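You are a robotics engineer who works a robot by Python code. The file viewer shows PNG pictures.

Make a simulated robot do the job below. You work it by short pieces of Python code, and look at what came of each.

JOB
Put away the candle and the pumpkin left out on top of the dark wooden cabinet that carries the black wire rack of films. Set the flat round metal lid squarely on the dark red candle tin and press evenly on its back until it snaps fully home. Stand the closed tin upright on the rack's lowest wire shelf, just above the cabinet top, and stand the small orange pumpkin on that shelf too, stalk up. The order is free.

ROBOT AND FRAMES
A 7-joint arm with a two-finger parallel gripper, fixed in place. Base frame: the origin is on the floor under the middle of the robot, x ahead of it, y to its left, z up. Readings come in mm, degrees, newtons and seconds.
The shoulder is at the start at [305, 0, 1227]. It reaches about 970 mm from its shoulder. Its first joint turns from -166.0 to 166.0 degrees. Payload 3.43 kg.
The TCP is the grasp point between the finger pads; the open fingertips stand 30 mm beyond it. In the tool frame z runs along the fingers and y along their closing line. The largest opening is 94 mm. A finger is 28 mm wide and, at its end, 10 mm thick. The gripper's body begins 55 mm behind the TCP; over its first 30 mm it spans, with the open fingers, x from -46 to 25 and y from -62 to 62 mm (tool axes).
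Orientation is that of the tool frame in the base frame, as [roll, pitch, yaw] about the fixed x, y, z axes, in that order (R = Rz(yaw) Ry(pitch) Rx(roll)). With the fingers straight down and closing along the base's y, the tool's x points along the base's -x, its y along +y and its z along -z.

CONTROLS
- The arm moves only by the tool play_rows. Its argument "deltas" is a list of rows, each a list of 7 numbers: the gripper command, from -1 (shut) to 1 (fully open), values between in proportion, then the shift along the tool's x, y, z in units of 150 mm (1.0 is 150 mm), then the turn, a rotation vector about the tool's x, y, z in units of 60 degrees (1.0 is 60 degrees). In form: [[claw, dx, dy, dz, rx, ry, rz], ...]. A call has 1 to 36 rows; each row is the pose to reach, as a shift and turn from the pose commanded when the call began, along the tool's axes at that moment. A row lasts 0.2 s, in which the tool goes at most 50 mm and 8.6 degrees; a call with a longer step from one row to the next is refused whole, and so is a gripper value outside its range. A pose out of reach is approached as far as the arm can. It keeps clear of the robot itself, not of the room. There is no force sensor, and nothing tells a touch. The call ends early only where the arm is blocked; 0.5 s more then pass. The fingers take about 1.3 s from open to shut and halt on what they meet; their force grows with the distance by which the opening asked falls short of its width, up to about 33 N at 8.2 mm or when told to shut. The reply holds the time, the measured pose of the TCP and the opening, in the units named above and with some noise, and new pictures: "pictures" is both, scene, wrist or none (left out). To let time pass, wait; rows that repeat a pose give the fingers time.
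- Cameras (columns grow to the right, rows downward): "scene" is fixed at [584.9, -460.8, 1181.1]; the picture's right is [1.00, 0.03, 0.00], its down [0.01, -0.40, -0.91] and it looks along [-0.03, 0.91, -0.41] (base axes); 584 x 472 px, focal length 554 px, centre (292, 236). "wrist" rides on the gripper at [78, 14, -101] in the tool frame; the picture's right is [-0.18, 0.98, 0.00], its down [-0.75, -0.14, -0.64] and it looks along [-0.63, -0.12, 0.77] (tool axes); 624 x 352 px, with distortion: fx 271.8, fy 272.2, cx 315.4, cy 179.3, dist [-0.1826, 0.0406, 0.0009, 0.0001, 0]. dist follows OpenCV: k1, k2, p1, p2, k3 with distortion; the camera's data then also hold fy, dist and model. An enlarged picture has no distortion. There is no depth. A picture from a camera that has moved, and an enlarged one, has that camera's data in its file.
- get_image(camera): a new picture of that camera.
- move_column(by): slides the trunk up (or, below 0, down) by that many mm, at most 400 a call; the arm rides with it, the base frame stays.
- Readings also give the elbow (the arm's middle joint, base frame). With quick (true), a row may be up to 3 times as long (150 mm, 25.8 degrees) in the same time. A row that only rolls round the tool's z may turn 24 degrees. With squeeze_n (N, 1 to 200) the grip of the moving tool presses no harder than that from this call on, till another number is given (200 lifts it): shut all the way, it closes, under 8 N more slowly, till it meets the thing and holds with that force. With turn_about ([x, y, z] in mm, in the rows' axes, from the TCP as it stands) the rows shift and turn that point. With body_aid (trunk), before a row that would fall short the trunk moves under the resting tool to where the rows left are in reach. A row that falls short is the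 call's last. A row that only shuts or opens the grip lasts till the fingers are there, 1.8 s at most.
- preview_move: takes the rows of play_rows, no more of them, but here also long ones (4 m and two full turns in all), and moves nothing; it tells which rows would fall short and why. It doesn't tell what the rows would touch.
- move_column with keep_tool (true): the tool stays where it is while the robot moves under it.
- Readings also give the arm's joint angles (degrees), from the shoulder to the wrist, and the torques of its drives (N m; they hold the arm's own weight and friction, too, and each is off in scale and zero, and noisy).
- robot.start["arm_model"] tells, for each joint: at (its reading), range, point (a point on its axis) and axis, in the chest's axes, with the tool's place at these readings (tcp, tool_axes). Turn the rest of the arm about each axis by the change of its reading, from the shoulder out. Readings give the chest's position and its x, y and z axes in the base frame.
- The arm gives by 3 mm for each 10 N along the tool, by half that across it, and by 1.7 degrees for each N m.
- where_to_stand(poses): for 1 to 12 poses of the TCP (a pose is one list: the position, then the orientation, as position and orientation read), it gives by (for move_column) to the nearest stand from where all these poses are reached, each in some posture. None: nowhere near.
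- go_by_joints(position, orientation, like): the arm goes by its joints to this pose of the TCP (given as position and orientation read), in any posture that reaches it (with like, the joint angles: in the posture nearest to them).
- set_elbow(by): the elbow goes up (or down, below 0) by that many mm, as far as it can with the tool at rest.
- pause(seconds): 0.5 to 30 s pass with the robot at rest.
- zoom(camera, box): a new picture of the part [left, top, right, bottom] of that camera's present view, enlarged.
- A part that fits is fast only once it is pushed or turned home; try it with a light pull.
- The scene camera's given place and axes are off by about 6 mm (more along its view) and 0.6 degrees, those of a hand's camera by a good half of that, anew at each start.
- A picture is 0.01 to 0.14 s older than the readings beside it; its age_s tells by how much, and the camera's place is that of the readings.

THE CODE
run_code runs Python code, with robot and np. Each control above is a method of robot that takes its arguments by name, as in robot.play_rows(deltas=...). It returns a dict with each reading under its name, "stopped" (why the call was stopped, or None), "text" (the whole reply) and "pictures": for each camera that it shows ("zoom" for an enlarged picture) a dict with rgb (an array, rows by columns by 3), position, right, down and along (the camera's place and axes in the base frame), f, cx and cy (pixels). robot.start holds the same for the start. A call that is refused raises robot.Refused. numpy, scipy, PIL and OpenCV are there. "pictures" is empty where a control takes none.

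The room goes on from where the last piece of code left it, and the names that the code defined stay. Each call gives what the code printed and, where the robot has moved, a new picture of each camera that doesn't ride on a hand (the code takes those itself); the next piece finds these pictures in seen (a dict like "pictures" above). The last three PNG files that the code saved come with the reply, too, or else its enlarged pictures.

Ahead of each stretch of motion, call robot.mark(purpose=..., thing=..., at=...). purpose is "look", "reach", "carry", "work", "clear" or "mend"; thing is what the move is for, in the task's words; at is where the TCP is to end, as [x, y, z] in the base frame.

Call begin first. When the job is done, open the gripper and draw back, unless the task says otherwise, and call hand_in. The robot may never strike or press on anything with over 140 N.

Request:
begin()

```text
The code runs in /workdir/runs/start0.
time_s: 0.0
position: [429.1, 391.7, 982.3]
orientation: [-180.0, 0.0, 179.9]
gripper_width: 94.3
joint angles: [-16.4, 62.5, -78.0, 127.0, 73.4, -115.2, 136.7]
joint torques: [-0.13, 16.9, 8.38, 3.31, -0.15, 0.07, -0.09]
elbow: [641.9, 137.9, 1047.2]
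trunk travel left (down, up): [-342.0, 148.0]
chest position: [307.1, 0.3, 1226.1]
chest axes: [[1.0, 0.0, -0.0014], [0.0, 1.0, -0.0008], [0.0014, 0.0008, 1.0]]
at 0 s; pictures: scene
```

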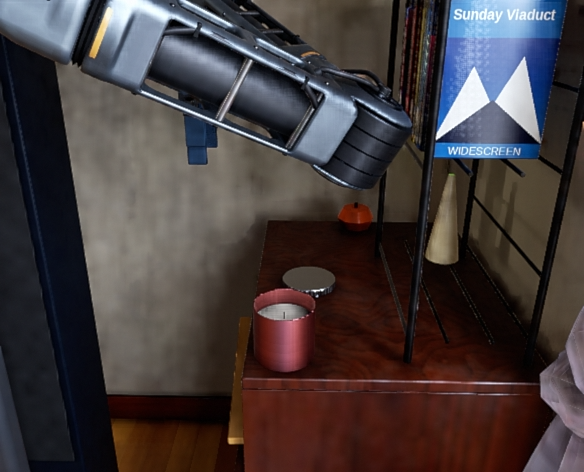

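```python
from PIL import Image
print({k:(v if k!='pictures' else None) for k,v in robot.start.items()})
for k,p in robot.start['pictures'].items():
    print(k,{a:b for a,b in p.items() if a!='rgb'})
w=robot.get_image(camera='wrist')
p=w['pictures']['wrist']; print({a:b for a,b in p.items() if a!='rgb'})
Image.fromarray(p['rgb']).resize((1248,704),Image.LANCZOS).save('w0.png')
z=robot.zoom(camera='scene',box=[230,160,584,440])
p=z['pictures']['zoom']; print({a:b for a,b in p.items() if a!='rgb'},p['rgb'].shape)
Image.fromarray(p['rgb']).save('z0.png')
s=robot.get_image(camera='scene')['pictures']['scene']
Image.fromarray(s['rgb']).resize((1168,944),Image.LANCZOS).save('s0.png')
```

```text
{'stopped': None, 'text': 'time_s: 0.0\nposition: [429.1, 391.7, 982.3]\norientation: [-180.0, 0.0, 179.9]\ngripper_width: 94.3\njoint angles: [-16.4, 62.5, -78.0, 127.0, 73.4, -115.2, 136.7]\njoint torques: [-0.13, 16.9, 8.38, 3.31, -0.15, 0.07, -0.09]\nelbow: [641.9, 137.9, 1047.2]\ntrunk travel left (down, up): [-342.0, 148.0]\nchest position: [307.1, 0.3, 1226.1]\nchest axes: [[1.0, 0.0, -0.0014], [0.0, 1.0, -0.0008], [0.0014, 0.0008, 1.0]]', 'time_s': 0.0, 'position': [429.1, 391.7, 982.3], 'orientation': [-180.0, 0.0, 179.9], 'gripper_width': 94.3, 'joint angles': [-16.4, 62.5, -78.0, 127.0, 73.4, -115.2, 136.7], 'joint torques': [-0.13, 16.9, 8.38, 3.31, -0.15, 0.07, -0.09], 'elbow': [641.9, 137.9, 1047.2], 'trunk travel left (down, up)': [-342.0, 148.0], 'chest position': [307.1, 0.3, 1226.1], 'chest axes': [[1.0, 0.0, -0.0014], [0.0, 1.0, -0.0008], [0.0014, 0.0008, 1.0]], 'pictures': None, 'arm_model': {'at': [-16.41, 62.47, -78.0, 126.96, 73.4, -115.19, 136.69], 'range': [[-164.0, 164.0], [-84.0, 124.0], [-147.0, 147.0], [2.0, 147.0], [-164.0, 164.0], [-115.0, 115.0], [-172.0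, 172.0]], 'point': [[-1.9, -1.1, 101.3], [-1.7, -1.0, 1.3], [101.1, 29.3, -54.4], [334.0, 137.7, -177.1], [280.9, 239.1, -138.6], [120.7, 389.8, -35.4], [120.9, 389.9, -105.4]], 'axis': [[0.0014, 0.0008, -1.0], [0.2825, -0.9593, -0.0004], [0.8513, 0.2508, -0.4609], [0.4912, -0.0724, 0.868], [-0.6592, 0.6205, 0.4248], [0.686, 0.7276, 0.0015], [0.0017, 0.0005, -1.0]], 'slides': [False, False, False, False, False, False, False], 'tcp': [121.1, 389.9, -240.4], 'tool_axes': [[-1.0, 0.0001, -0.0017], [0.0001, 1.0, 0.0005], [0.0017, 0.0005, -1.0]]}}
scene {'position': array([ 584.9, -460.8, 1181.1]), 'right': array([0.9996, 0.028 , 0.    ]), 'down': array([ 0.0113, -0.4049, -0.9143]), 'along': array([-0.0256,  0.9139, -0.4051]), 'f': 553.6, 'cx': 292.0, 'cy': 236.0, 'age_s': 0.082}
wrist {'position': array([ 350.4,  406.2, 1083.7]), 'right': array([ 0.1845,  0.9828, -0.0015]), 'down': array([ 0.7543, -0.1406,  0.6413]), 'along': array([ 0.6301, -0.1194, -0.7673]), 'f': 271.8, 'cx': 315.4, 'cy': 179.3, 'fy': 272.2, 'dist': array([-1.826e-01,  4.060e-02,  9.000e-04,  1.000e-04,  0.000e+00]), 'model': 'radial', 'age_s': 0.104}
{'position': array([ 350.4,  406.2, 1083.7]), 'right': array([ 0.1845,  0.9828, -0.0015]), 'down': array([ 0.7543, -0.1406,  0.6413]), 'along': array([ 0.6301, -0.1194, -0.7673]), 'f': 271.8, 'cx': 315.4, 'cy': 179.3, 'fy': 272.2, 'dist': array([-1.826e-01,  4.060e-02,  9.000e-04,  1.000e-04,  0.000e+00]), 'model': 'radial', 'age_s': 0.104}
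{'position': array([ 584.9, -460.8, 1181.1]), 'right': array([0.9996, 0.028 , 0.    ]), 'down': array([ 0.0113, -0.4049, -0.9143]), 'along': array([-0.0256,  0.9139, -0.4051]), 'f': 913.2, 'cx': 102.3, 'cy': 130.4, 'age_s': 0.082} (472, 584, 3)
at 0 s; pictures: w0.png, z0.png, s0.png
```

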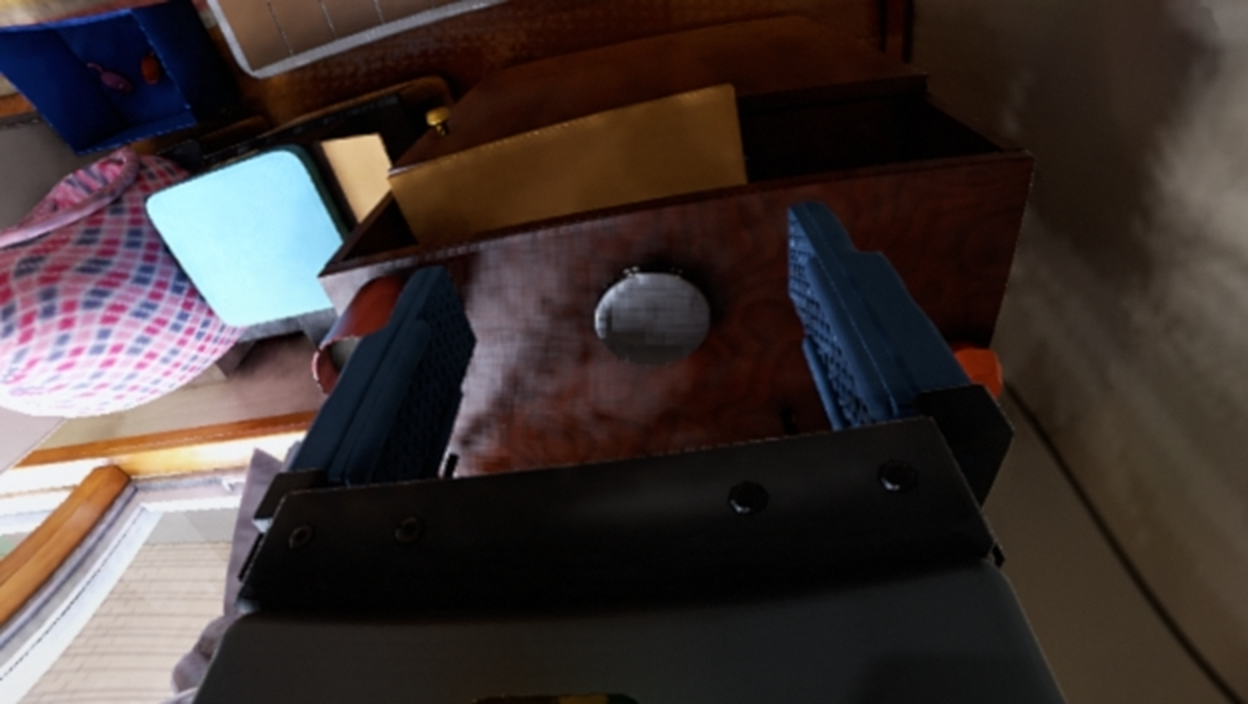

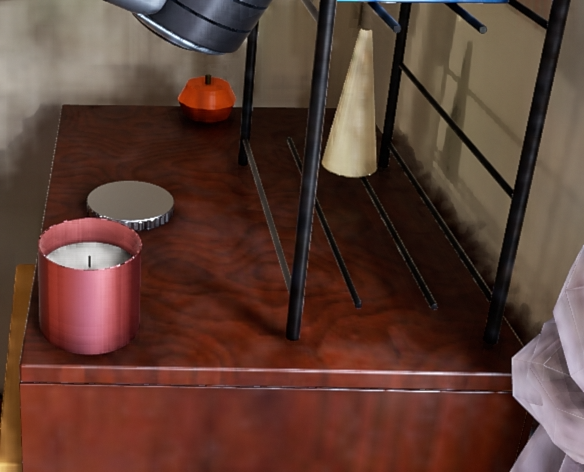

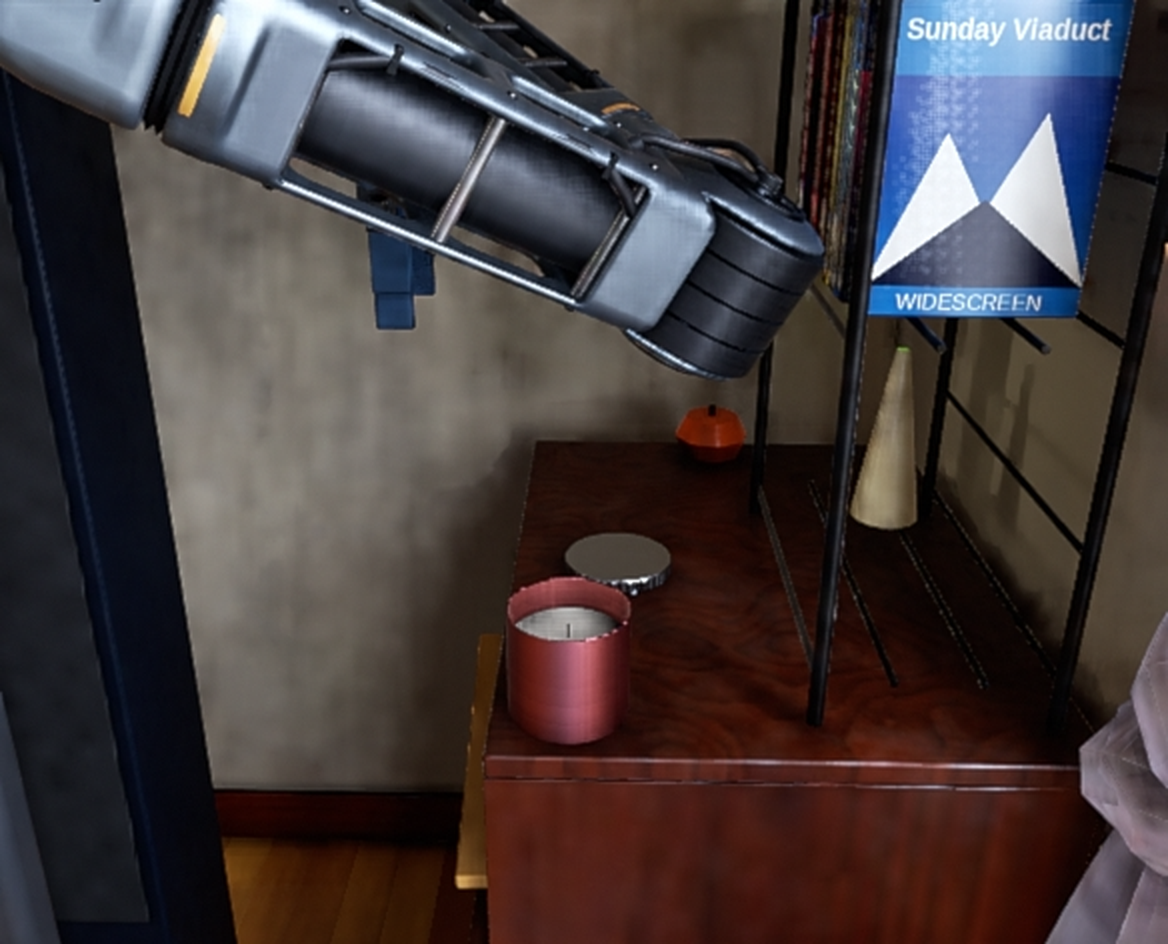

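```python
import cv2
from scipy.spatial.transform import Rotation as Rot
def Z(cam,box,name=None):
    p=robot.zoom(camera=cam,box=box)['pictures']['zoom']
    if name: Image.fromarray(p['rgb']).save(name)
    return p
def ray(p,u,v):
    if 'dist' in p and p['dist'] is not None and np.any(p['dist']):
        K=np.array([[p['f'],0,p['cx']],[0,p.get('fy',p['f']),p['cy']],[0,0,1.]])
        x,y=cv2.undistortPointsIter(np.array([[[u,v]]],float),K,np.array(p['dist']),None,None,(3,100,1e-9))[0,0]
    else:
        x=(u-p['cx'])/p['f']; y=(v-p['cy'])/p.get('fy',p['f'])
    d=np.array(p['along'])+x*np.array(p['right'])+y*np.array(p['down'])
    return np.array(p['position'],float),d/np.linalg.norm(d)
def proj(p,P):
    P=np.atleast_2d(P)-p['position']
    z=P@p['along']; x=P@p['right']/z; y=P@p['down']/z
    if 'dist' in p and p['dist'] is not None and np.any(p['dist']):
        k1,k2,p1,p2,k3=p['dist']; r2=x*x+y*y; s=1+k1*r2+k2*r2*r2+k3*r2**3
        x,y=x*s+2*p1*x*y+p2*(r2+2*x*x), y*s+p1*(r2+2*y*y)+2*p2*x*y
    return np.c_[p['cx']+p['f']*x,p['cy']+p.get('fy',p['f'])*y]
def tri(*rays):
    A=np.zeros((3,3));b=np.zeros(3)
    for o,d in rays:
        M=np.eye(3)-np.outer(d,d);A+=M;b+=M@o
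    X=np.linalg.solve(A,b)
    return X,[float(np.linalg.norm(np.cross(X-o,d))) for o,d in rays]
def onz(p,u,v,z):
    o,d=ray(p,u,v); return o+d*(z-o[2])/d[2]
np.set_printoptions(precision=1,suppress=True)
S0=robot.get_image(camera='scene')['pictures']['scene']
W0=robot.get_image(camera='wrist')['pictures']['wrist']
za=Z('scene',[235,255,375,380],'za.png')
zb=Z('wrist',[270,105,390,200],'zb.png')
zc=Z('scene',[320,180,400,250],'zc.png')
for p in (za,zb,zc): print({a:b for a,b in p.items() if a!='rgb'},p['rgb'].shape)
print(tri(ray(S0,309,279),ray(W0,326,159)))
print(tri(ray(S0,268,220),ray(W0,516,77)))
print(tri(ray(S0,243,379),ray(W0,160,137)))
```

```text
{'position': array([ 584.9, -460.8, 1181.1]), 'right': array([1., 0., 0.]), 'down': array([ 0. , -0.4, -0.9]), 'along': array([-0. ,  0.9, -0.4]), 'f': 2090.3, 'cx': 242.9, 'cy': -71.7, 'age_s': 0.082} (472, 584, 3)
{'position': array([ 350.4,  406.2, 1083.7]), 'right': array([ 0.2,  1. , -0. ]), 'down': array([ 0.8, -0.1,  0.6]), 'along': array([ 0.6, -0.1, -0.8]), 'f': 977.5, 'cx': 257.1, 'cy': 274.7, 'age_s': 0.104} (350, 624, 3)
{'position': array([ 584.9, -460.8, 1181.1]), 'right': array([1., 0., 0.]), 'down': array([ 0. , -0.4, -0.9]), 'along': array([-0. ,  0.9, -0.4]), 'f': 3732.7, 'cx': -166.5, 'cy': 377.6, 'age_s': 0.082} (472, 584, 3)
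(array([594.2, 374.8, 733.9]), [4.639400434076205, 4.639400434076016])
(array([504.3, 672.6, 720.4]), [5.341358994013265, 5.341358994013316])
(array([508.5, 117.3, 723. ]), [3.28666577886997, 3.286665778870033])
at 0 s; pictures: za.png, zb.png, zc.png
```

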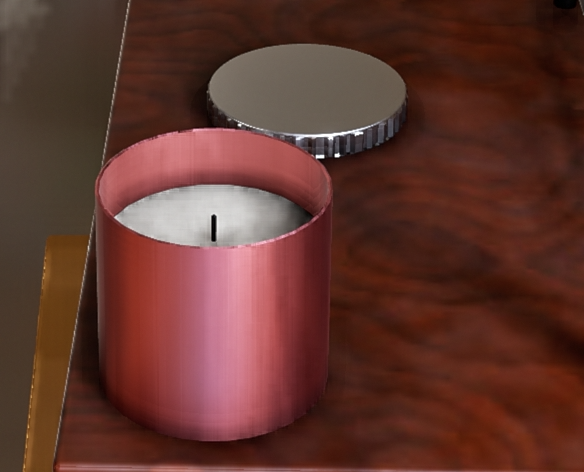

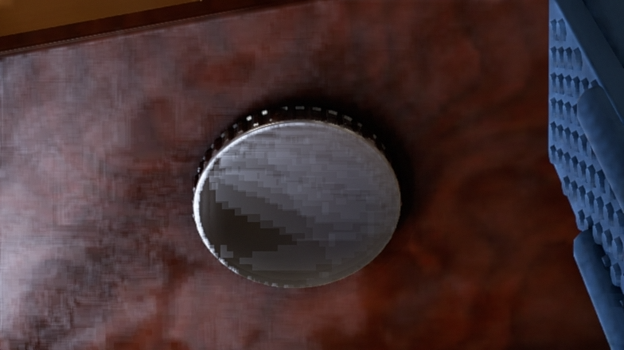

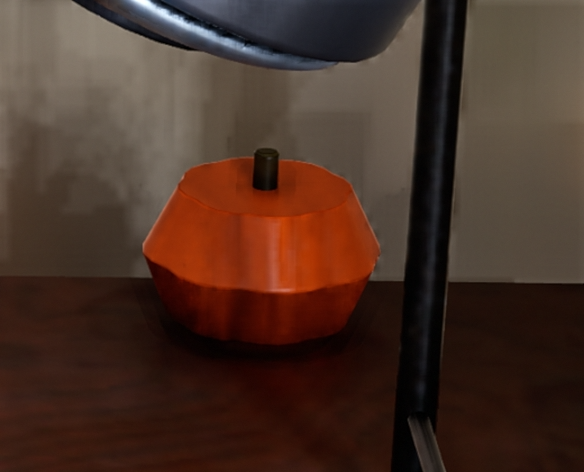

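```python
zd=Z('scene',[370,220,550,375],'zd.png')
ze=Z('scene',[360,100,560,270],'ze.png')
zf=Z('scene',[390,295,510,375])
for p in (zd,ze,zf): print(p['f'],p['cx'],p['cy'])
def br(p,name,g=0.55,s=2):
    a=(255*(p['rgb']/255.)**g).astype(np.uint8)
    im=Image.fromarray(a); im.resize((int(im.width*s),int(im.height*s)),Image.LANCZOS).save(name)
br(zd,'zd.png');br(ze,'ze.png');br(zf,'zf.png')
```

```text
1685.7 -219.6 48.7
1537.0 -174.4 377.6
2694.0 -476.9 -245.8
at 0 s; pictures: zd.png, ze.png, zf.png
```

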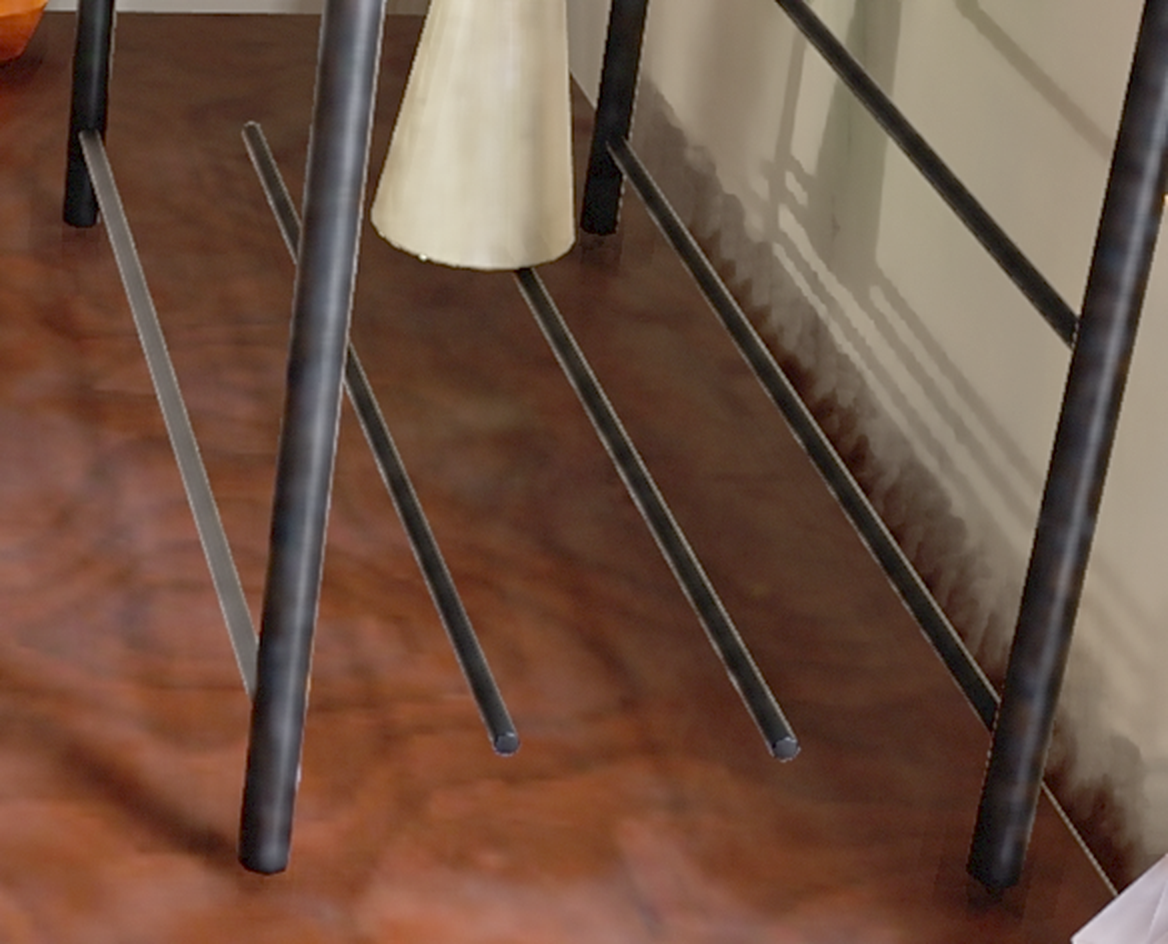

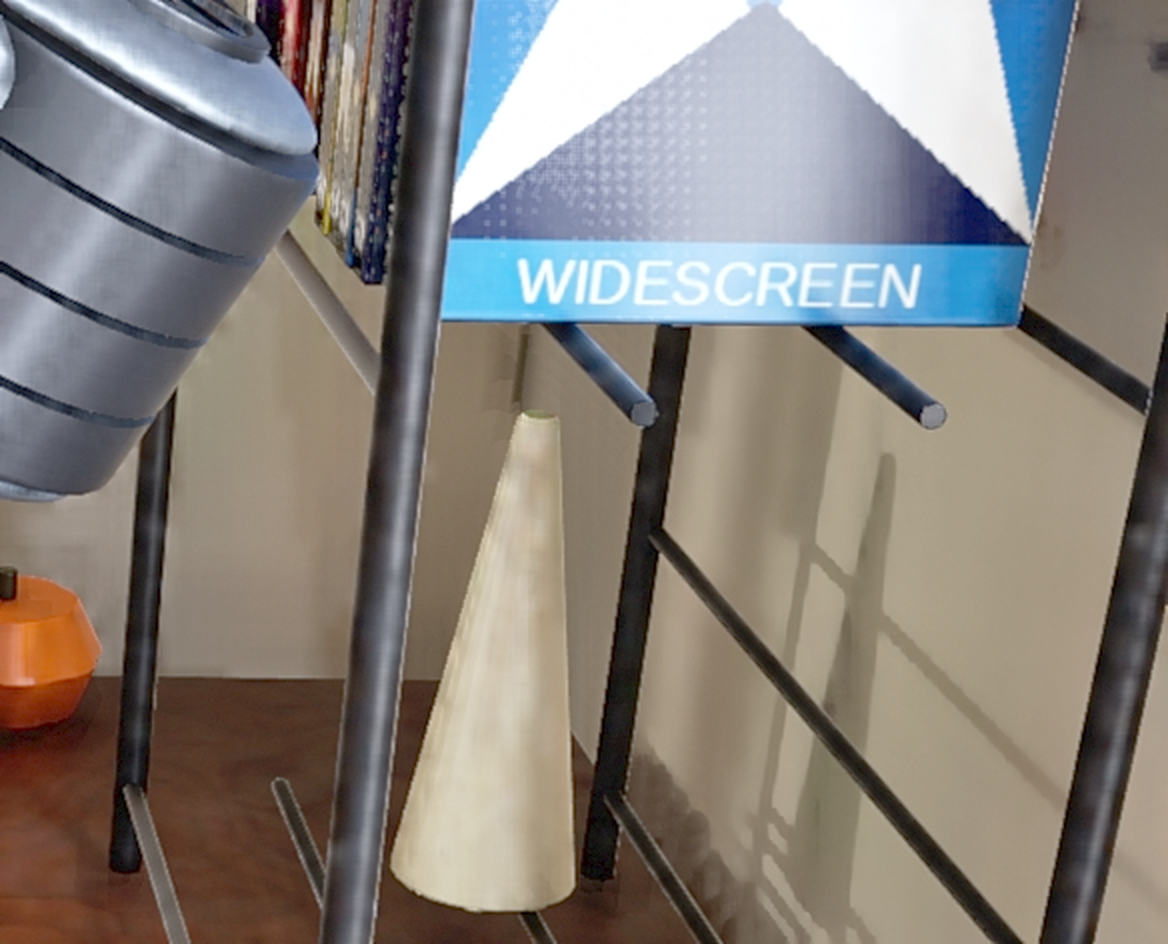

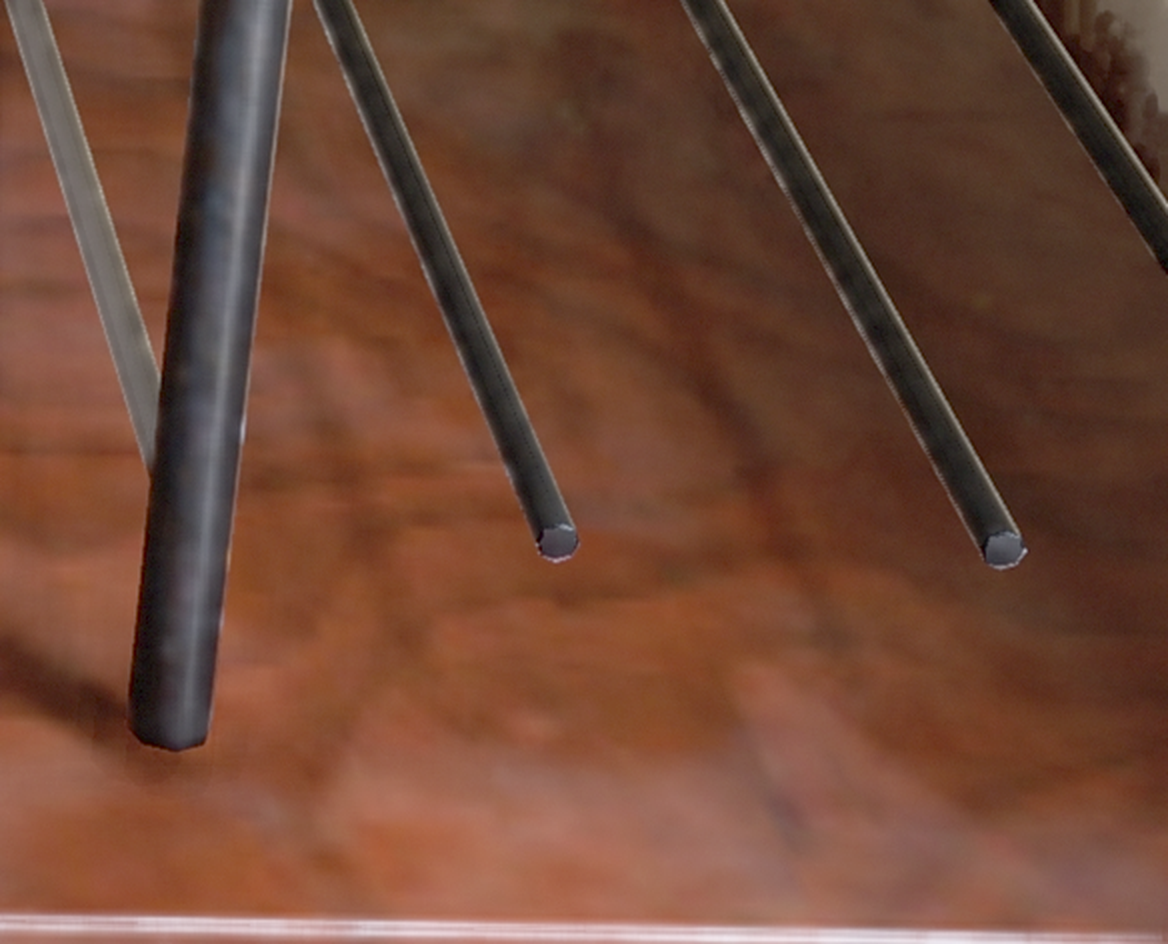

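```python
zt=722
def q(p,u,v,z,s=2): return onz(p,u/s-0.25,v/s-0.25,z)
posts={'fn':(264,862),'bn':(994,878),'ff':(80,220),'bf':(598,228)}
for k,(u,v) in posts.items(): print(k,q(zd,u,v,zt))
# wire heights from the far front post
def hgt(p,u,v,xy,s=2):
    o,d=ray(p,u/s,v/s); t=((np.array(xy)-o[:2])@d[:2])/(d[:2]@d[:2]); return o+d*t
ff=q(zd,80,220,zt); bf=q(zd,598,228,zt); fn=q(zd,264,862,zt); bn=q(zd,994,878,zt)
print(hgt(zd,90,138,ff[:2]),hgt(zd,614,146,bf[:2]))
for zz in (750,752,755):
    print(zz,[q(zd,*uv,zz) for uv in [(506,743),(785,747),(251,130)]])
print('cone base',q(zd,373,218,755),q(zd,574,235,755),q(zd,480,268,755))
print('shelf2',[hgt(ze,644,411,(750,fn[1])),hgt(ze,932,415,(805,fn[1]))])
print('back rail',hgt(ze,655,537,bf[:2]))
print('cab corners',onz(S0,243,379,zt),onz(S0,268,220.5,zt),onz(S0,538,383,zt))
print('tin bottom front',q(za,214,441,zt,1))
print('pumpkin',q(zc,262,346,zt,1))
print('lid',q(za,307,89,734,1),q(za,207,91,734,1),q(za,407,91,734,1),q(za,307,44,734,1),q(za,307,134,734,1))
print('lid w',q(zb,298,204,734,1),q(zb,196,210,734,1),q(zb,400,200,734,1))
```

```text
fn [723.8 160.  722. ]
bn [884.  158.7 722. ]
ff [719.6 485.8 722. ]
bf [879.1 484.6 722. ]
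[721.1 485.6 750. ] [880.5 484.2 750. ]
750 [array([775.7, 166.7, 750. ]), array([836.7, 166.9, 750. ]), array([771.4, 493.2, 750. ])]
752 [array([774.8, 163.8, 752. ]), array([835.5, 164. , 752. ]), array([770.5, 488.8, 752. ])]
755 [array([773.4, 159.4, 755. ]), array([833.8, 159.6, 755. ]), array([769.2, 482.2, 755. ])]
cone base [794.7 421.5 755. ] [850.  411.9 755. ] [818.5 390.1 755. ]
shelf2 [array([772.5, 153.1, 989.2]), array([830.1, 149.9, 989.8])]
back rail [882.6 483.5 843.6]
cab corners [505.3 116.8 722. ] [501.1 657.  722. ] [883.6 119.4 722. ]
tin bottom front [558.1 133.3 722. ]
pumpkin [687.7 603.  722. ]
lid [590.4 370.5 734. ] [545.5 367.3 734. ] [635.3 369.8 734. ] [590.4 414.9 734. ] [590.4 329.5 734. ]
lid w [600.9 376.8 734. ] [595.9 332.  734. ] [607.  421.1 734. ]
at 0 s; pictures: none, as the robot has not moved
```

```python
AM=robot.start['arm_model']
q0=np.array(AM['at']); PT=np.array(AM['point']); AX=np.array(AM['axis']); AX/=np.linalg.norm(AX,axis=1)[:,None]
RNG=np.array(AM['range'])
T0=np.array(AM['tcp']); R0=Rot.from_matrix(np.array(AM['tool_axes']).T).as_matrix()
CH=np.array(robot.start['chest position'])
def fk(qq,ch=None):
    ch=CH if ch is None else np.array(ch)
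    R=np.eye(3);t=np.zeros(3);pts=[]
    for i in range(7):
        pts.append(R@PT[i]+t+ch)
        Ri=Rot.from_rotvec(AX[i]*np.radians(qq[i]-q0[i])).as_matrix()
        t=R@(PT[i]-Ri@PT[i])+t; R=R@Ri
    return R@T0+t+ch,R@R0,np.array(pts)
def RE(o): return Rot.from_euler('xyz',o,degrees=True).as_matrix()
def EU(R): return Rot.from_matrix(R).as_euler('xyz',degrees=True)
def toolR(az,tilt):
    # fingers tilt degrees from straight down toward azimuth az; camera on the near/lower side
    return Rot.from_euler('z',az,degrees=True).as_matrix()@Rot.from_euler('y',-tilt,degrees=True).as_matrix()@np.diag([-1.,1,-1])
print(fk(q0)); print(toolR(0,60).round(2))
cmdP=np.array([429.1,391.7,982.3]); cmdR=RE([-180,0,179.9])
def row(P,R,g,P0=None,R0_=None):
    P0=cmdP if P0 is None else P0; R0_=cmdR if R0_ is None else R0_
    return [float(g)]+list(R0_.T@(np.array(P)-P0)/150)+list(Rot.from_matrix(R0_.T@R).as_rotvec(degrees=True)/60)
r=robot.preview_move(deltas=[row([595,375,800],toolR(0,0),1),row([595,375,755],toolR(0,0),1),row([558,175,880],toolR(0,0),1)])
print(r)
print(robot.where_to_stand(poses=[[595,375,755]+list(EU(toolR(0,0))),[558,175,840]+list(EU(toolR(0,0))),[545,175,770]+list(EU(toolR(0,60))),[790,250,800]+list(EU(toolR(0,60))),[688,627,750]+list(EU(toolR(30,45)))]))
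wz=Z('wrist',[400,0,624,352]); br(wz,'wz.png')
sz=Z('scene',[60,200,300,472]); br(sz,'sz.png')
fz=Z('scene',[160,100,240,175]); br(fz,'fz.png')
```

```text
(array([428.2, 390.2, 985.7]), array([[-1.,  0.,  0.],
       [ 0.,  1.,  0.],
       [-0.,  0., -1.]]), array([[ 305.2,   -0.8, 1327.4],
       [ 305.4,   -0.7, 1227.4],
       [ 408.2,   29.6, 1171.7],
       [ 641.1,  138. , 1049. ],
       [ 588. ,  239.4, 1087.5],
       [ 427.8,  390.1, 1190.7],
       [ 428. ,  390.2, 1120.7]]))
[[-0.5  0.   0.9]
 [ 0.   1.   0. ]
 [-0.9  0.  -0.5]]
{'stopped': None, 'text': 'every row is in reach', 'every row is in reach': '', 'pictures': {}}
{'stopped': None, 'text': 'by: -100.0', 'by': -100.0, 'pictures': {}}
at 0 s; pictures: scene, wz.png, sz.png, fz.png
```

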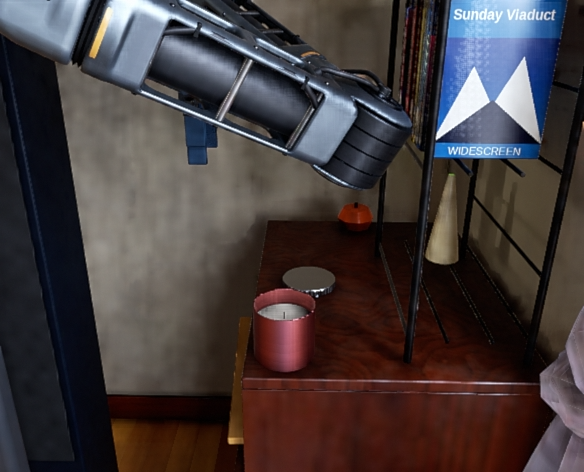

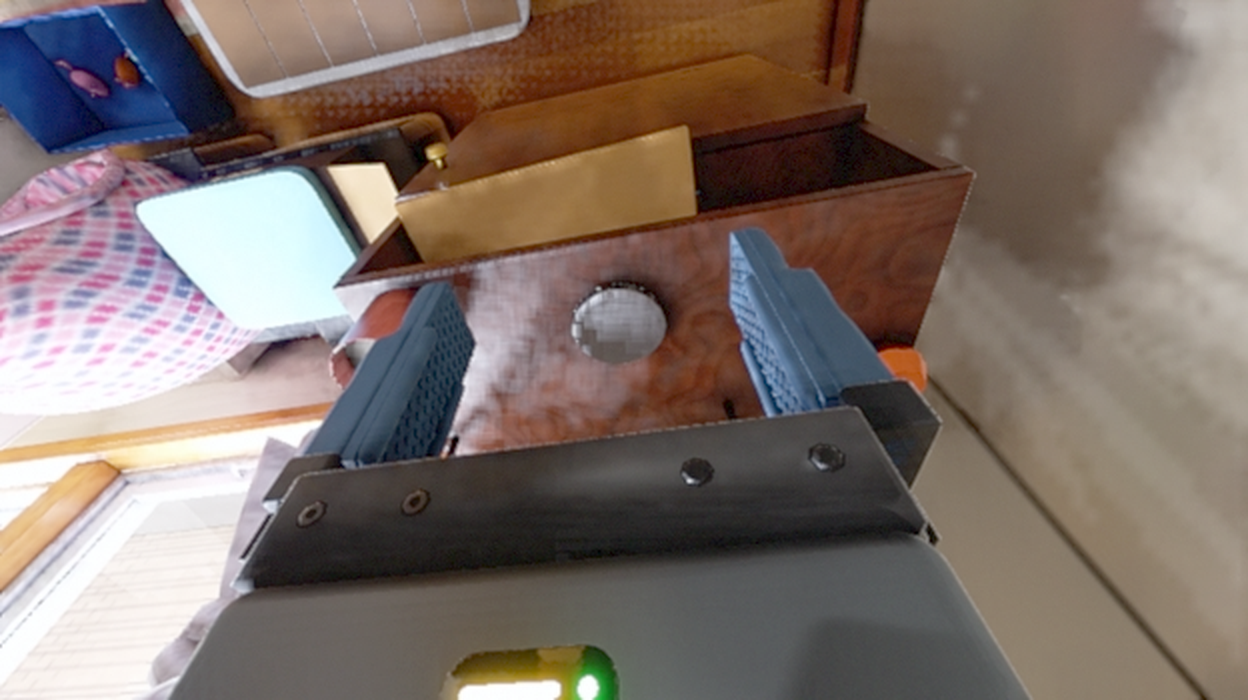

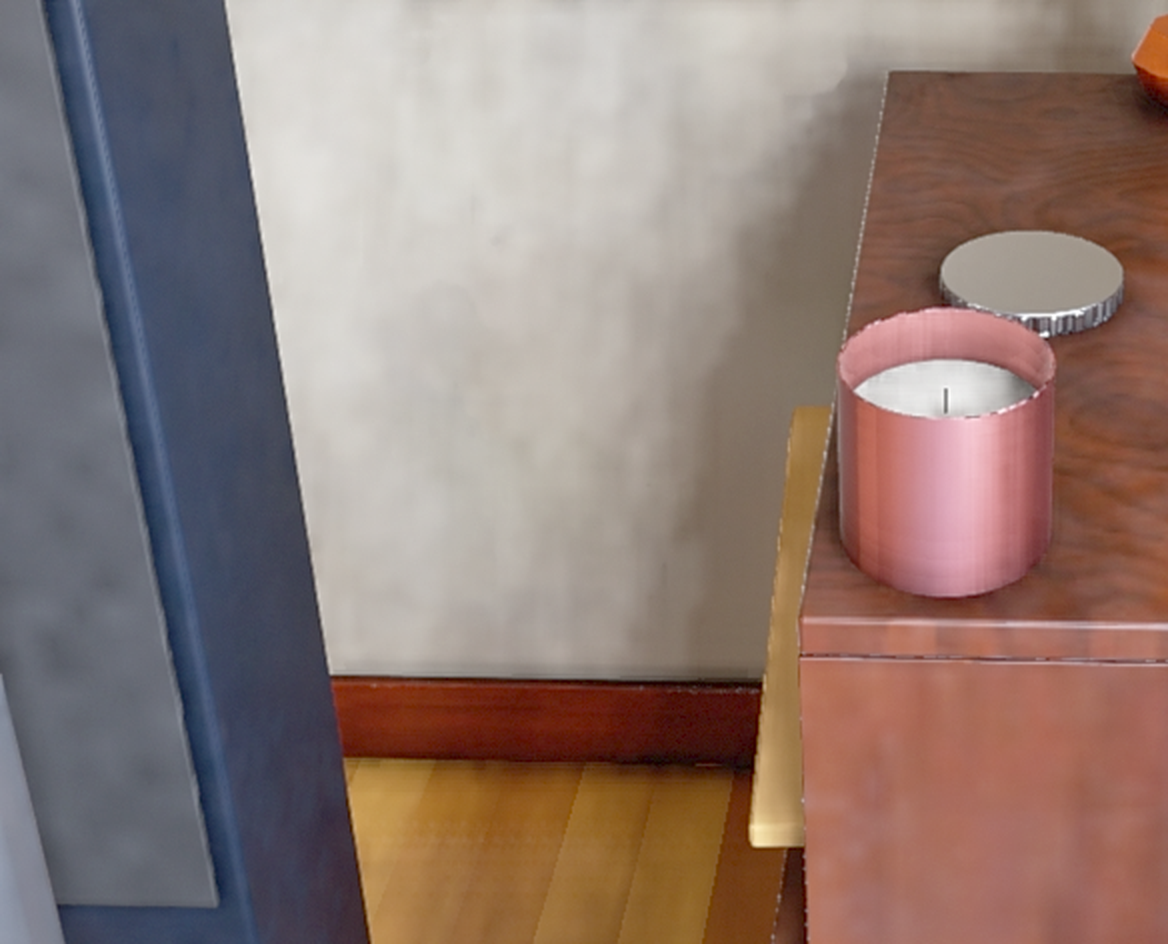

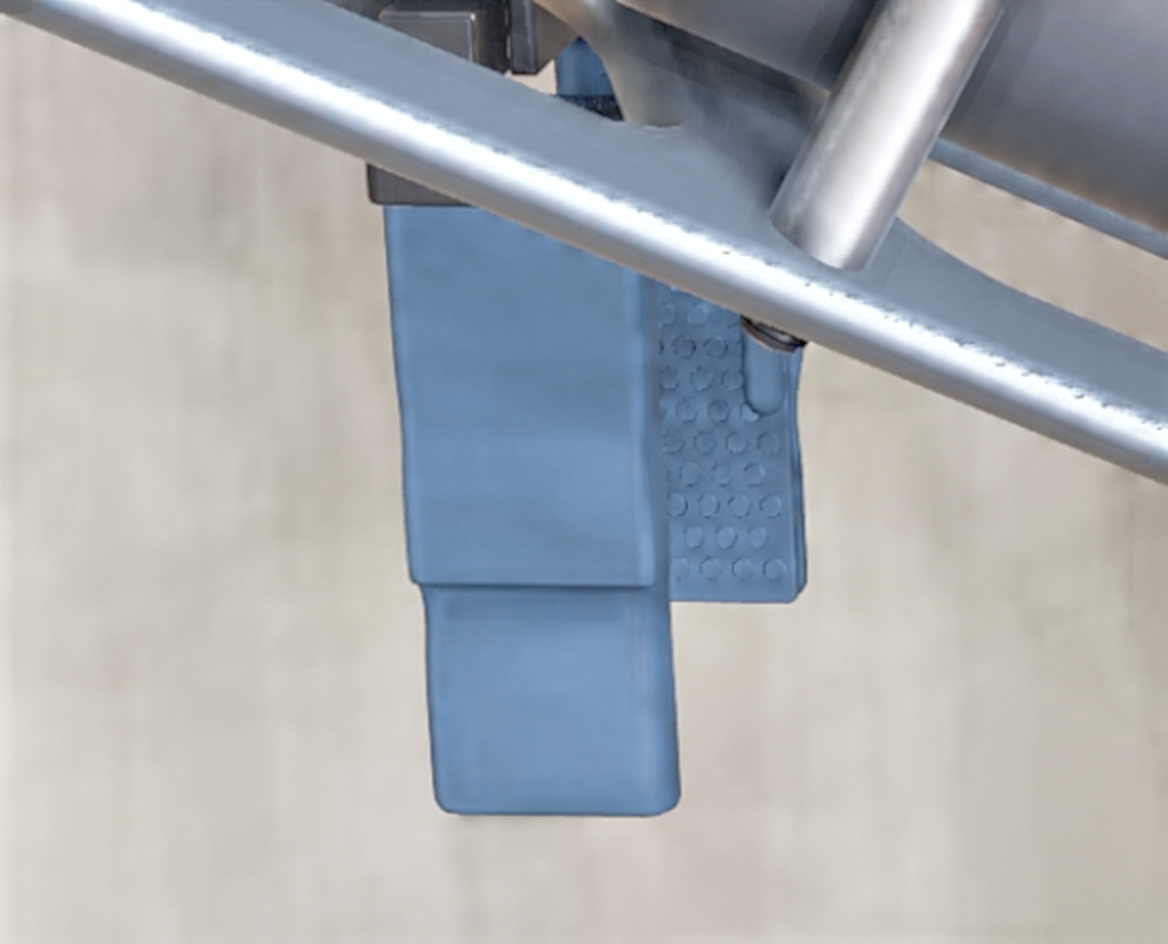

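```python
print('near tip pred',proj(fz,[[429.1,391.7-47.15-8,952.3],[429.1-14,336.5,952.3],[429.1+14,336.5,952.3]])*2,'obs 557,814; 432..680')
print('far tip pred',proj(fz,[[429.1+14,391.7+47.15,952.3]])*2,'obs 806,602')
print('wall floor',q(sz,550,762,0), q(wz,855,60,0))
from scipy.optimize import least_squares
def ik(P,R,qs,ch=None,elb=None,w=0.02):
    def f(qq):
        p,r,pts=fk(qq,ch)
        e=list(p-P)+list(Rot.from_matrix(r.T@R).as_rotvec(degrees=True)*5)
        if elb is None: e+=list(w*(qq-qs))
        else: e+=list(0.001*(qq-qs))+list(0.02*(pts[3]-elb))
        return e
    s=least_squares(f,np.clip(qs,RNG[:,0]+.1,RNG[:,1]-.1),bounds=(RNG[:,0],RNG[:,1]))
    p,r,pts=fk(s.x,ch); return s.x,np.linalg.norm(p-P),pts
def swivel(P,R,qs,ch=None,angs=range(-120,121,20),show=True):
    ch=CH if ch is None else np.array(ch)
    S=PT[1]+ch; Wc=np.array(P)-R[:,2]*205
    a=np.linalg.norm(PT[3]-PT[1]); b=np.linalg.norm(PT[5]-PT[3]); d=np.linalg.norm(Wc-S); n=(Wc-S)/d
    l=(a*a-b*b+d*d)/2/d; rr=np.sqrt(max(a*a-l*l,0))
    up=np.array([0,0,1.])-n*n[2]; up/=np.linalg.norm(up); rt=np.cross(n,up)
    out={}
    for an in sorted(angs,reverse=True):
        E=S+n*l+rr*(np.cos(np.radians(an))*up+np.sin(np.radians(an))*rt)
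        qq,e,pts=ik(np.array(P,float),R,qs,ch,E); qs=qq; out[an]=qq
        if show: print(an,qq,round(e,1),'elbow',pts[3])
    return out
print('lid'); o=swivel([595,375,800],toolR(0,0),q0,angs=range(0,121,15))
```

```text
near tip pred [[615.8 737.5]
 [498.1 736.7]
 [733.4 738.5]] obs 557,814; 432..680
far tip pred [[857.9 523.3]] obs 806,602
wall floor [181.  829.7   0. ] [546.3 899.8   0. ]
lid
120 [  3.7  51.6 -91.5 105.4  52.4 -98.3  99.4] 0.0 elbow [622.6  17.9 976.8]
105 [   2.3   62.8 -100.7  105.4   61.1  -87.9  106.2] 0.0 elbow [ 661.8   23.5 1037.2]
90 [  -0.8   73.7 -109.4  105.4   68.6  -76.5  111.6] 0.0 elbow [ 687.8   41.8 1102.1]
75 [  -5.5   84.  -118.5  105.4   75.5  -64.6  115.7] 0.0 elbow [ 699.    71.6 1167. ]
60 [ -11.7   93.4 -128.2  105.4   82.3  -52.3  118.5] 0.0 elbow [ 694.4  111.  1227.5]
45 [ -19.5  101.5 -139.2  105.4   89.7  -39.8  119.7] 0.0 elbow [ 674.4  157.1 1279.5]
30 [ -25.5  105.9 -147.   105.4   95.6  -31.8  119. ] 0.0 elbow [ 653.9  189.1 1306.8]
15 [ -25.5  105.9 -147.   105.4   95.6  -31.8  119. ] 0.0 elbow [ 653.9  189.1 1306.8]
0 [ -25.5  105.9 -147.   105.4   95.6  -31.8  119.1] 0.1 elbow [ 653.9  189.1 1306.8]
at 0 s; pictures: none, as the robot has not moved
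```

```python
def pose(P,az,t): return [float(x) for x in P]+[float(x) for x in EU(toolR(az,t))]
for nm,P,az,t in [('lid',[597,377,755],0,0),('on',[562,178,840],0,0),('tin60',[550,178,770],0,60),('tin60a20',[550,174,770],20,60),('tin60a40',[552,170,770],40,60),('tin45',[550,178,770],0,45),('tin50a20',[550,174,770],20,50),('tin75',[550,178,770],0,75),('tin70a45',[550,178,770],45,70),('shelf',[795,250,800],0,60),('shelf15',[795,250,800],15,60),('pump',[695,635,750],30,45),('pump60',[695,635,750],30,60),('pshelf',[780,350,785],0,50)]:
    print(nm,robot.where_to_stand(poses=[pose(P,az,t)])['text'])
for dz in (0,140):
    ch=CH+[0,0,dz]
    for nm,P,az,t in [('lid',[597,377,755],0,0),('on',[562,178,840],0,0),('tin60a20',[550,174,770],20,60),('shelf',[795,250,800],10,60),('pump',[695,635,750],30,50),('pshelf',[780,350,785],0,50)]:
        print(dz,nm); swivel(P,toolR(az,t),q0,ch,angs=[70,90,110,130])
```

```text
lid by: 0.0
on by: 0.0
tin60 by: 0.0
tin60a20 by: 0.0
tin60a40 by: 0.0
tin45 by: 0.0
tin50a20 by: 0.0
tin75 by: 0.0
tin70a45 by: 0.0
shelf by: 0.0
shelf15 by: 0.0
pump by: -300.0
pump60 by: -300.0
pshelf by: 0.0
0 lid
130 [  4.   41.9 -87.5 100.5  42.7 -99.5  91.2] 0.0 elbow [578.2  19.5 929.2]
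110 [   2.7   56.4 -100.4  100.5   55.1  -87.3  101.8] 0.0 elbow [638.6  22.3 998.9]
90 [  -1.9   70.3 -112.2  100.5   65.6  -73.3  109.9] 0.0 elbow [ 678.4   47.6 1078.2]
70 [  -8.9   83.1 -124.4  100.5   75.   -58.1  115.8] 0.0 elbow [ 692.9   92.6 1157.5]
0 on
130 [  43.9   43.1 -104.7  135.6   46.2 -113.6   88.5] 0.0 elbow [ 525.1 -159.3  926.8]
110 [  37.2   59.8 -110.3  135.6   55.2  -98.6  101.2] 0.0 elbow [ 599.7 -177.9 1013.4]
90 [  29.7   75.9 -117.1  135.6   60.7  -82.3  111.4] 0.0 elbow [ 658.4 -161.6 1112. ]
70 [  20.5   90.8 -125.8  135.6   63.4  -65.2  120.7] 0.0 elbow [ 694.1 -112.2 1210.7]
0 tin60a20
130 [  32.8   55.4 -147.   132.7  -27.5  -99.8  103.4] 32.4 elbow [ 580.1 -152.1  971.7]
110 [  32.6   55.4 -147.   132.7  -27.5  -99.9  103.6] 32.4 elbow [ 580.9 -151.5  972.1]
90 [  32.5   55.5 -147.   132.7  -27.4 -100.1  103.8] 32.3 elbow [ 581.7 -150.8  972.6]
70 [  32.3   55.6 -147.   132.7  -27.3 -100.2  103.9] 32.3 elbow [ 582.4 -150.1  973. ]
0 shelf
130 [  39.7   37.9 -107.9  109.6  -20.3  -72.4   73. ] 0.0 elbow [ 512.6 -123.6  902.2]
110 [  31.7   52.2 -115.   109.7  -14.4  -77.5   90. ] 0.0 elbow [ 586.6 -132.5  967.9]
90 [  23.    65.7 -123.2  109.7   -7.3  -80.8  107.1] 0.0 elbow [ 648.3 -110.4 1042.7]
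70 [  13.    77.9 -132.9  109.7    0.4  -81.8  124.4] 0.0 elbow [ 690.3  -60.1 1117.4]
0 pump
130 [-36.5  46.1 -67.7  57.9  -6.  -61.3  75.1] 0.0 elbow [525.7 207.2 959. ]
110 [-33.9  54.9 -87.1  58.    5.6 -61.3  86.7] 0.0 elbow [558.3 216.5 998. ]
90 [ -35.    64.  -104.4   58.    17.1  -59.3   98.2] 0.0 elbow [ 576.9  235.6 1042.4]
70 [ -38.8   72.4 -120.9   58.    28.3  -55.4  109.4] 0.0 elbow [ 579.1  262.2 1086.9]
0 pshelf
130 [  9.6  39.8 -90.5  96.3  -9.8 -89.1  83.2] 0.0 elbow [566.1  -4.7 917.9]
110 [   7.3   53.7 -103.2   96.3    2.6  -90.    98.8] 0.0 elbow [627.3  -3.3 982.1]
90 [   2.    67.  -114.8   96.3   14.8  -87.7  114.3] 0.0 elbow [ 670.9   22.  1055.3]
70 [  -5.5   79.  -126.9   96.4   26.   -82.2  129. ] 0.0 elbow [ 691.7   67.9 1128.4]
140 lid
130 [  1.8  35.6 -91.5  81.5  36.  -82.2  84.5] 0.0 elbow [ 540.4   31.2 1039.5]
110 [  -0.9   47.7 -105.3   81.5   48.3  -73.    94.8] 0.0 elbow [ 596.2   41.8 1089.2]
90 [  -6.5   59.1 -117.8   81.5   59.6  -61.9  103.6] 0.0 elbow [ 636.1   71.9 1145.7]
70 [ -14.1   69.3 -130.3   81.5   70.2  -49.5  110.6] 0.0 elbow [ 655.2  118.1 1202.3]
140 on
130 [  53.2   38.9 -122.   120.    32.4  -95.9   79.2] 0.0 elbow [ 474.  -170.3 1040.9]
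110 [  40.7   52.6 -124.7  120.    41.   -85.    93.6] 0.0 elbow [ 558.9 -176.2 1105.3]
90 [  29.2   65.6 -130.3  120.    46.9  -72.4  106.9] 0.0 elbow [ 631.4 -148.3 1178.5]
70 [  17.2   77.4 -138.   120.    49.9  -58.8  120.1] 0.0 elbow [ 682.8  -89.9 1251.7]
140 tin60a20
130 [  30.2   43.8 -147.   105.7  -30.   -87.9  110.8] 57.6 elbow [ 537.2 -110.3 1054.3]
110 [  30.1   43.8 -147.   105.7  -30.   -87.9  110.8] 57.6 elbow [ 537.5 -110.1 1054.4]
90 [  30.    43.9 -147.   105.7  -30.   -88.   110.9] 57.6 elbow [ 537.7 -109.8 1054.5]
70 [  29.9   43.9 -147.   105.7  -29.9  -88.   110.9] 57.6 elbow [ 537.9 -109.6 1054.6]
140 shelf
130 [  37.7   31.7 -111.9   87.7  -32.6  -57.6   86.9] 0.0 elbow [ 485.4  -93.6 1017.1]
110 [  28.4   43.4 -119.7   87.7  -25.9  -64.7  101.4] 0.0 elbow [ 553.1  -95.8 1061.8]
90 [  18.7   54.3 -128.5   87.7  -17.8  -70.2  116. ] 0.0 elbow [ 611.7  -72.1 1112.8]
70 [   8.3   63.8 -138.2   87.7   -8.7  -73.5  130.9] 0.0 elbow [ 654.2  -25.2 1163.7]
140 pump
130 [-58.5  49.8 -75.   11.8  -4.  -32.4  97.3] 15.8 elbow [ 438.   287.  1115.6]
110 [-58.3  50.5 -82.5  11.8   2.1 -32.4  98.8] 15.8 elbow [ 438.   287.  1115.6]
90 [-58.2  51.2 -89.8  11.8   8.1 -32.3 100.3] 15.8 elbow [ 438.   287.  1115.6]
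70 [-58.2  51.8 -96.3  11.8  13.5 -32.2 101.6] 15.8 elbow [ 438.   287.  1115.6]
140 pshelf
130 [  4.1  33.6 -91.2  74.3 -17.1 -72.2  93. ] 0.0 elbow [ 530.5   22.5 1031.9]
110 [   1.5   44.9 -105.6   74.3   -5.4  -74.7  106. ] 0.0 elbow [ 583.3   29.8 1074.9]
90 [  -4.    55.4 -118.5   74.3    6.6  -74.5  119.2] 0.0 elbow [ 623.4   56.3 1123.8]
70 [ -11.5   64.7 -131.3   74.3   18.3  -71.8  132.1] 0.0 elbow [ 645.9   98.8 1172.7]
at 0 s; pictures: scene
```

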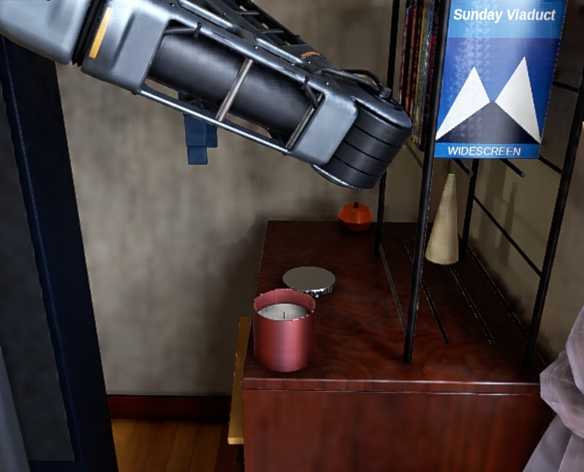

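```python
from PIL import ImageDraw
def draw(p,name,polys=(),g=0.6,s=2,pts=()):
    a=(255*(p['rgb']/255.)**g).astype(np.uint8)
    im=Image.fromarray(a); im=im.resize((int(im.width*s),int(im.height*s)),Image.LANCZOS); d=ImageDraw.Draw(im)
    for P,c in polys:
        uv=(proj(p,np.array(P,float))+0.0)*s
        d.line([tuple(x) for x in uv],fill=c,width=1)
    for P,c in pts:
        u,v=proj(p,np.array(P,float))[0]*s; d.ellipse([u-3,v-3,u+3,v+3],outline=c)
    im.save(name)
def fingers(P,R,w):
    out=[]
    for sg in (1,-1):
        y=sg*w/2
        out.append(([P+R@np.array(v) for v in [(14,y,-30),(14,y,30),(-14,y,30),(-14,y,-30)]],'red'))
        out.append(([P+R@np.array(v) for v in [(14,y,30),(14,y+sg*10,30),(14,y+sg*10,10)]],'yellow'))
    return out
Pn=np.array([429.1,391.7,982.3]); Rn=RE([-180,0,179.9])
wr=Z('wrist',[350,90,500,220]); wl=Z('wrist',[140,120,290,250])
draw(wr,'wr.png',fingers(Pn,Rn,94.3)); draw(wl,'wl.png',fingers(Pn,Rn,94.3))
for p in (wr,wl): print(p['f'],p['cx'],p['cy'],p['position'])
for i in range(5):
    r=robot.get_image(camera='wrist'); print(r['text'][:200], r['pictures']['wrist']['position'])
```

```text
656.1 19.4 242.4 [ 350.4  406.2 1083.7]
666.0 580.0 159.8 [ 350.4  406.2 1083.7]
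taken [ 350.4  406.2 1083.7]
taken [ 350.4  406.2 1083.7]
taken [ 350.4  406.2 1083.7]
taken [ 350.4  406.2 1083.7]
taken [ 350.4  406.2 1083.7]
at 0 s; pictures: wr.png, wl.png
```

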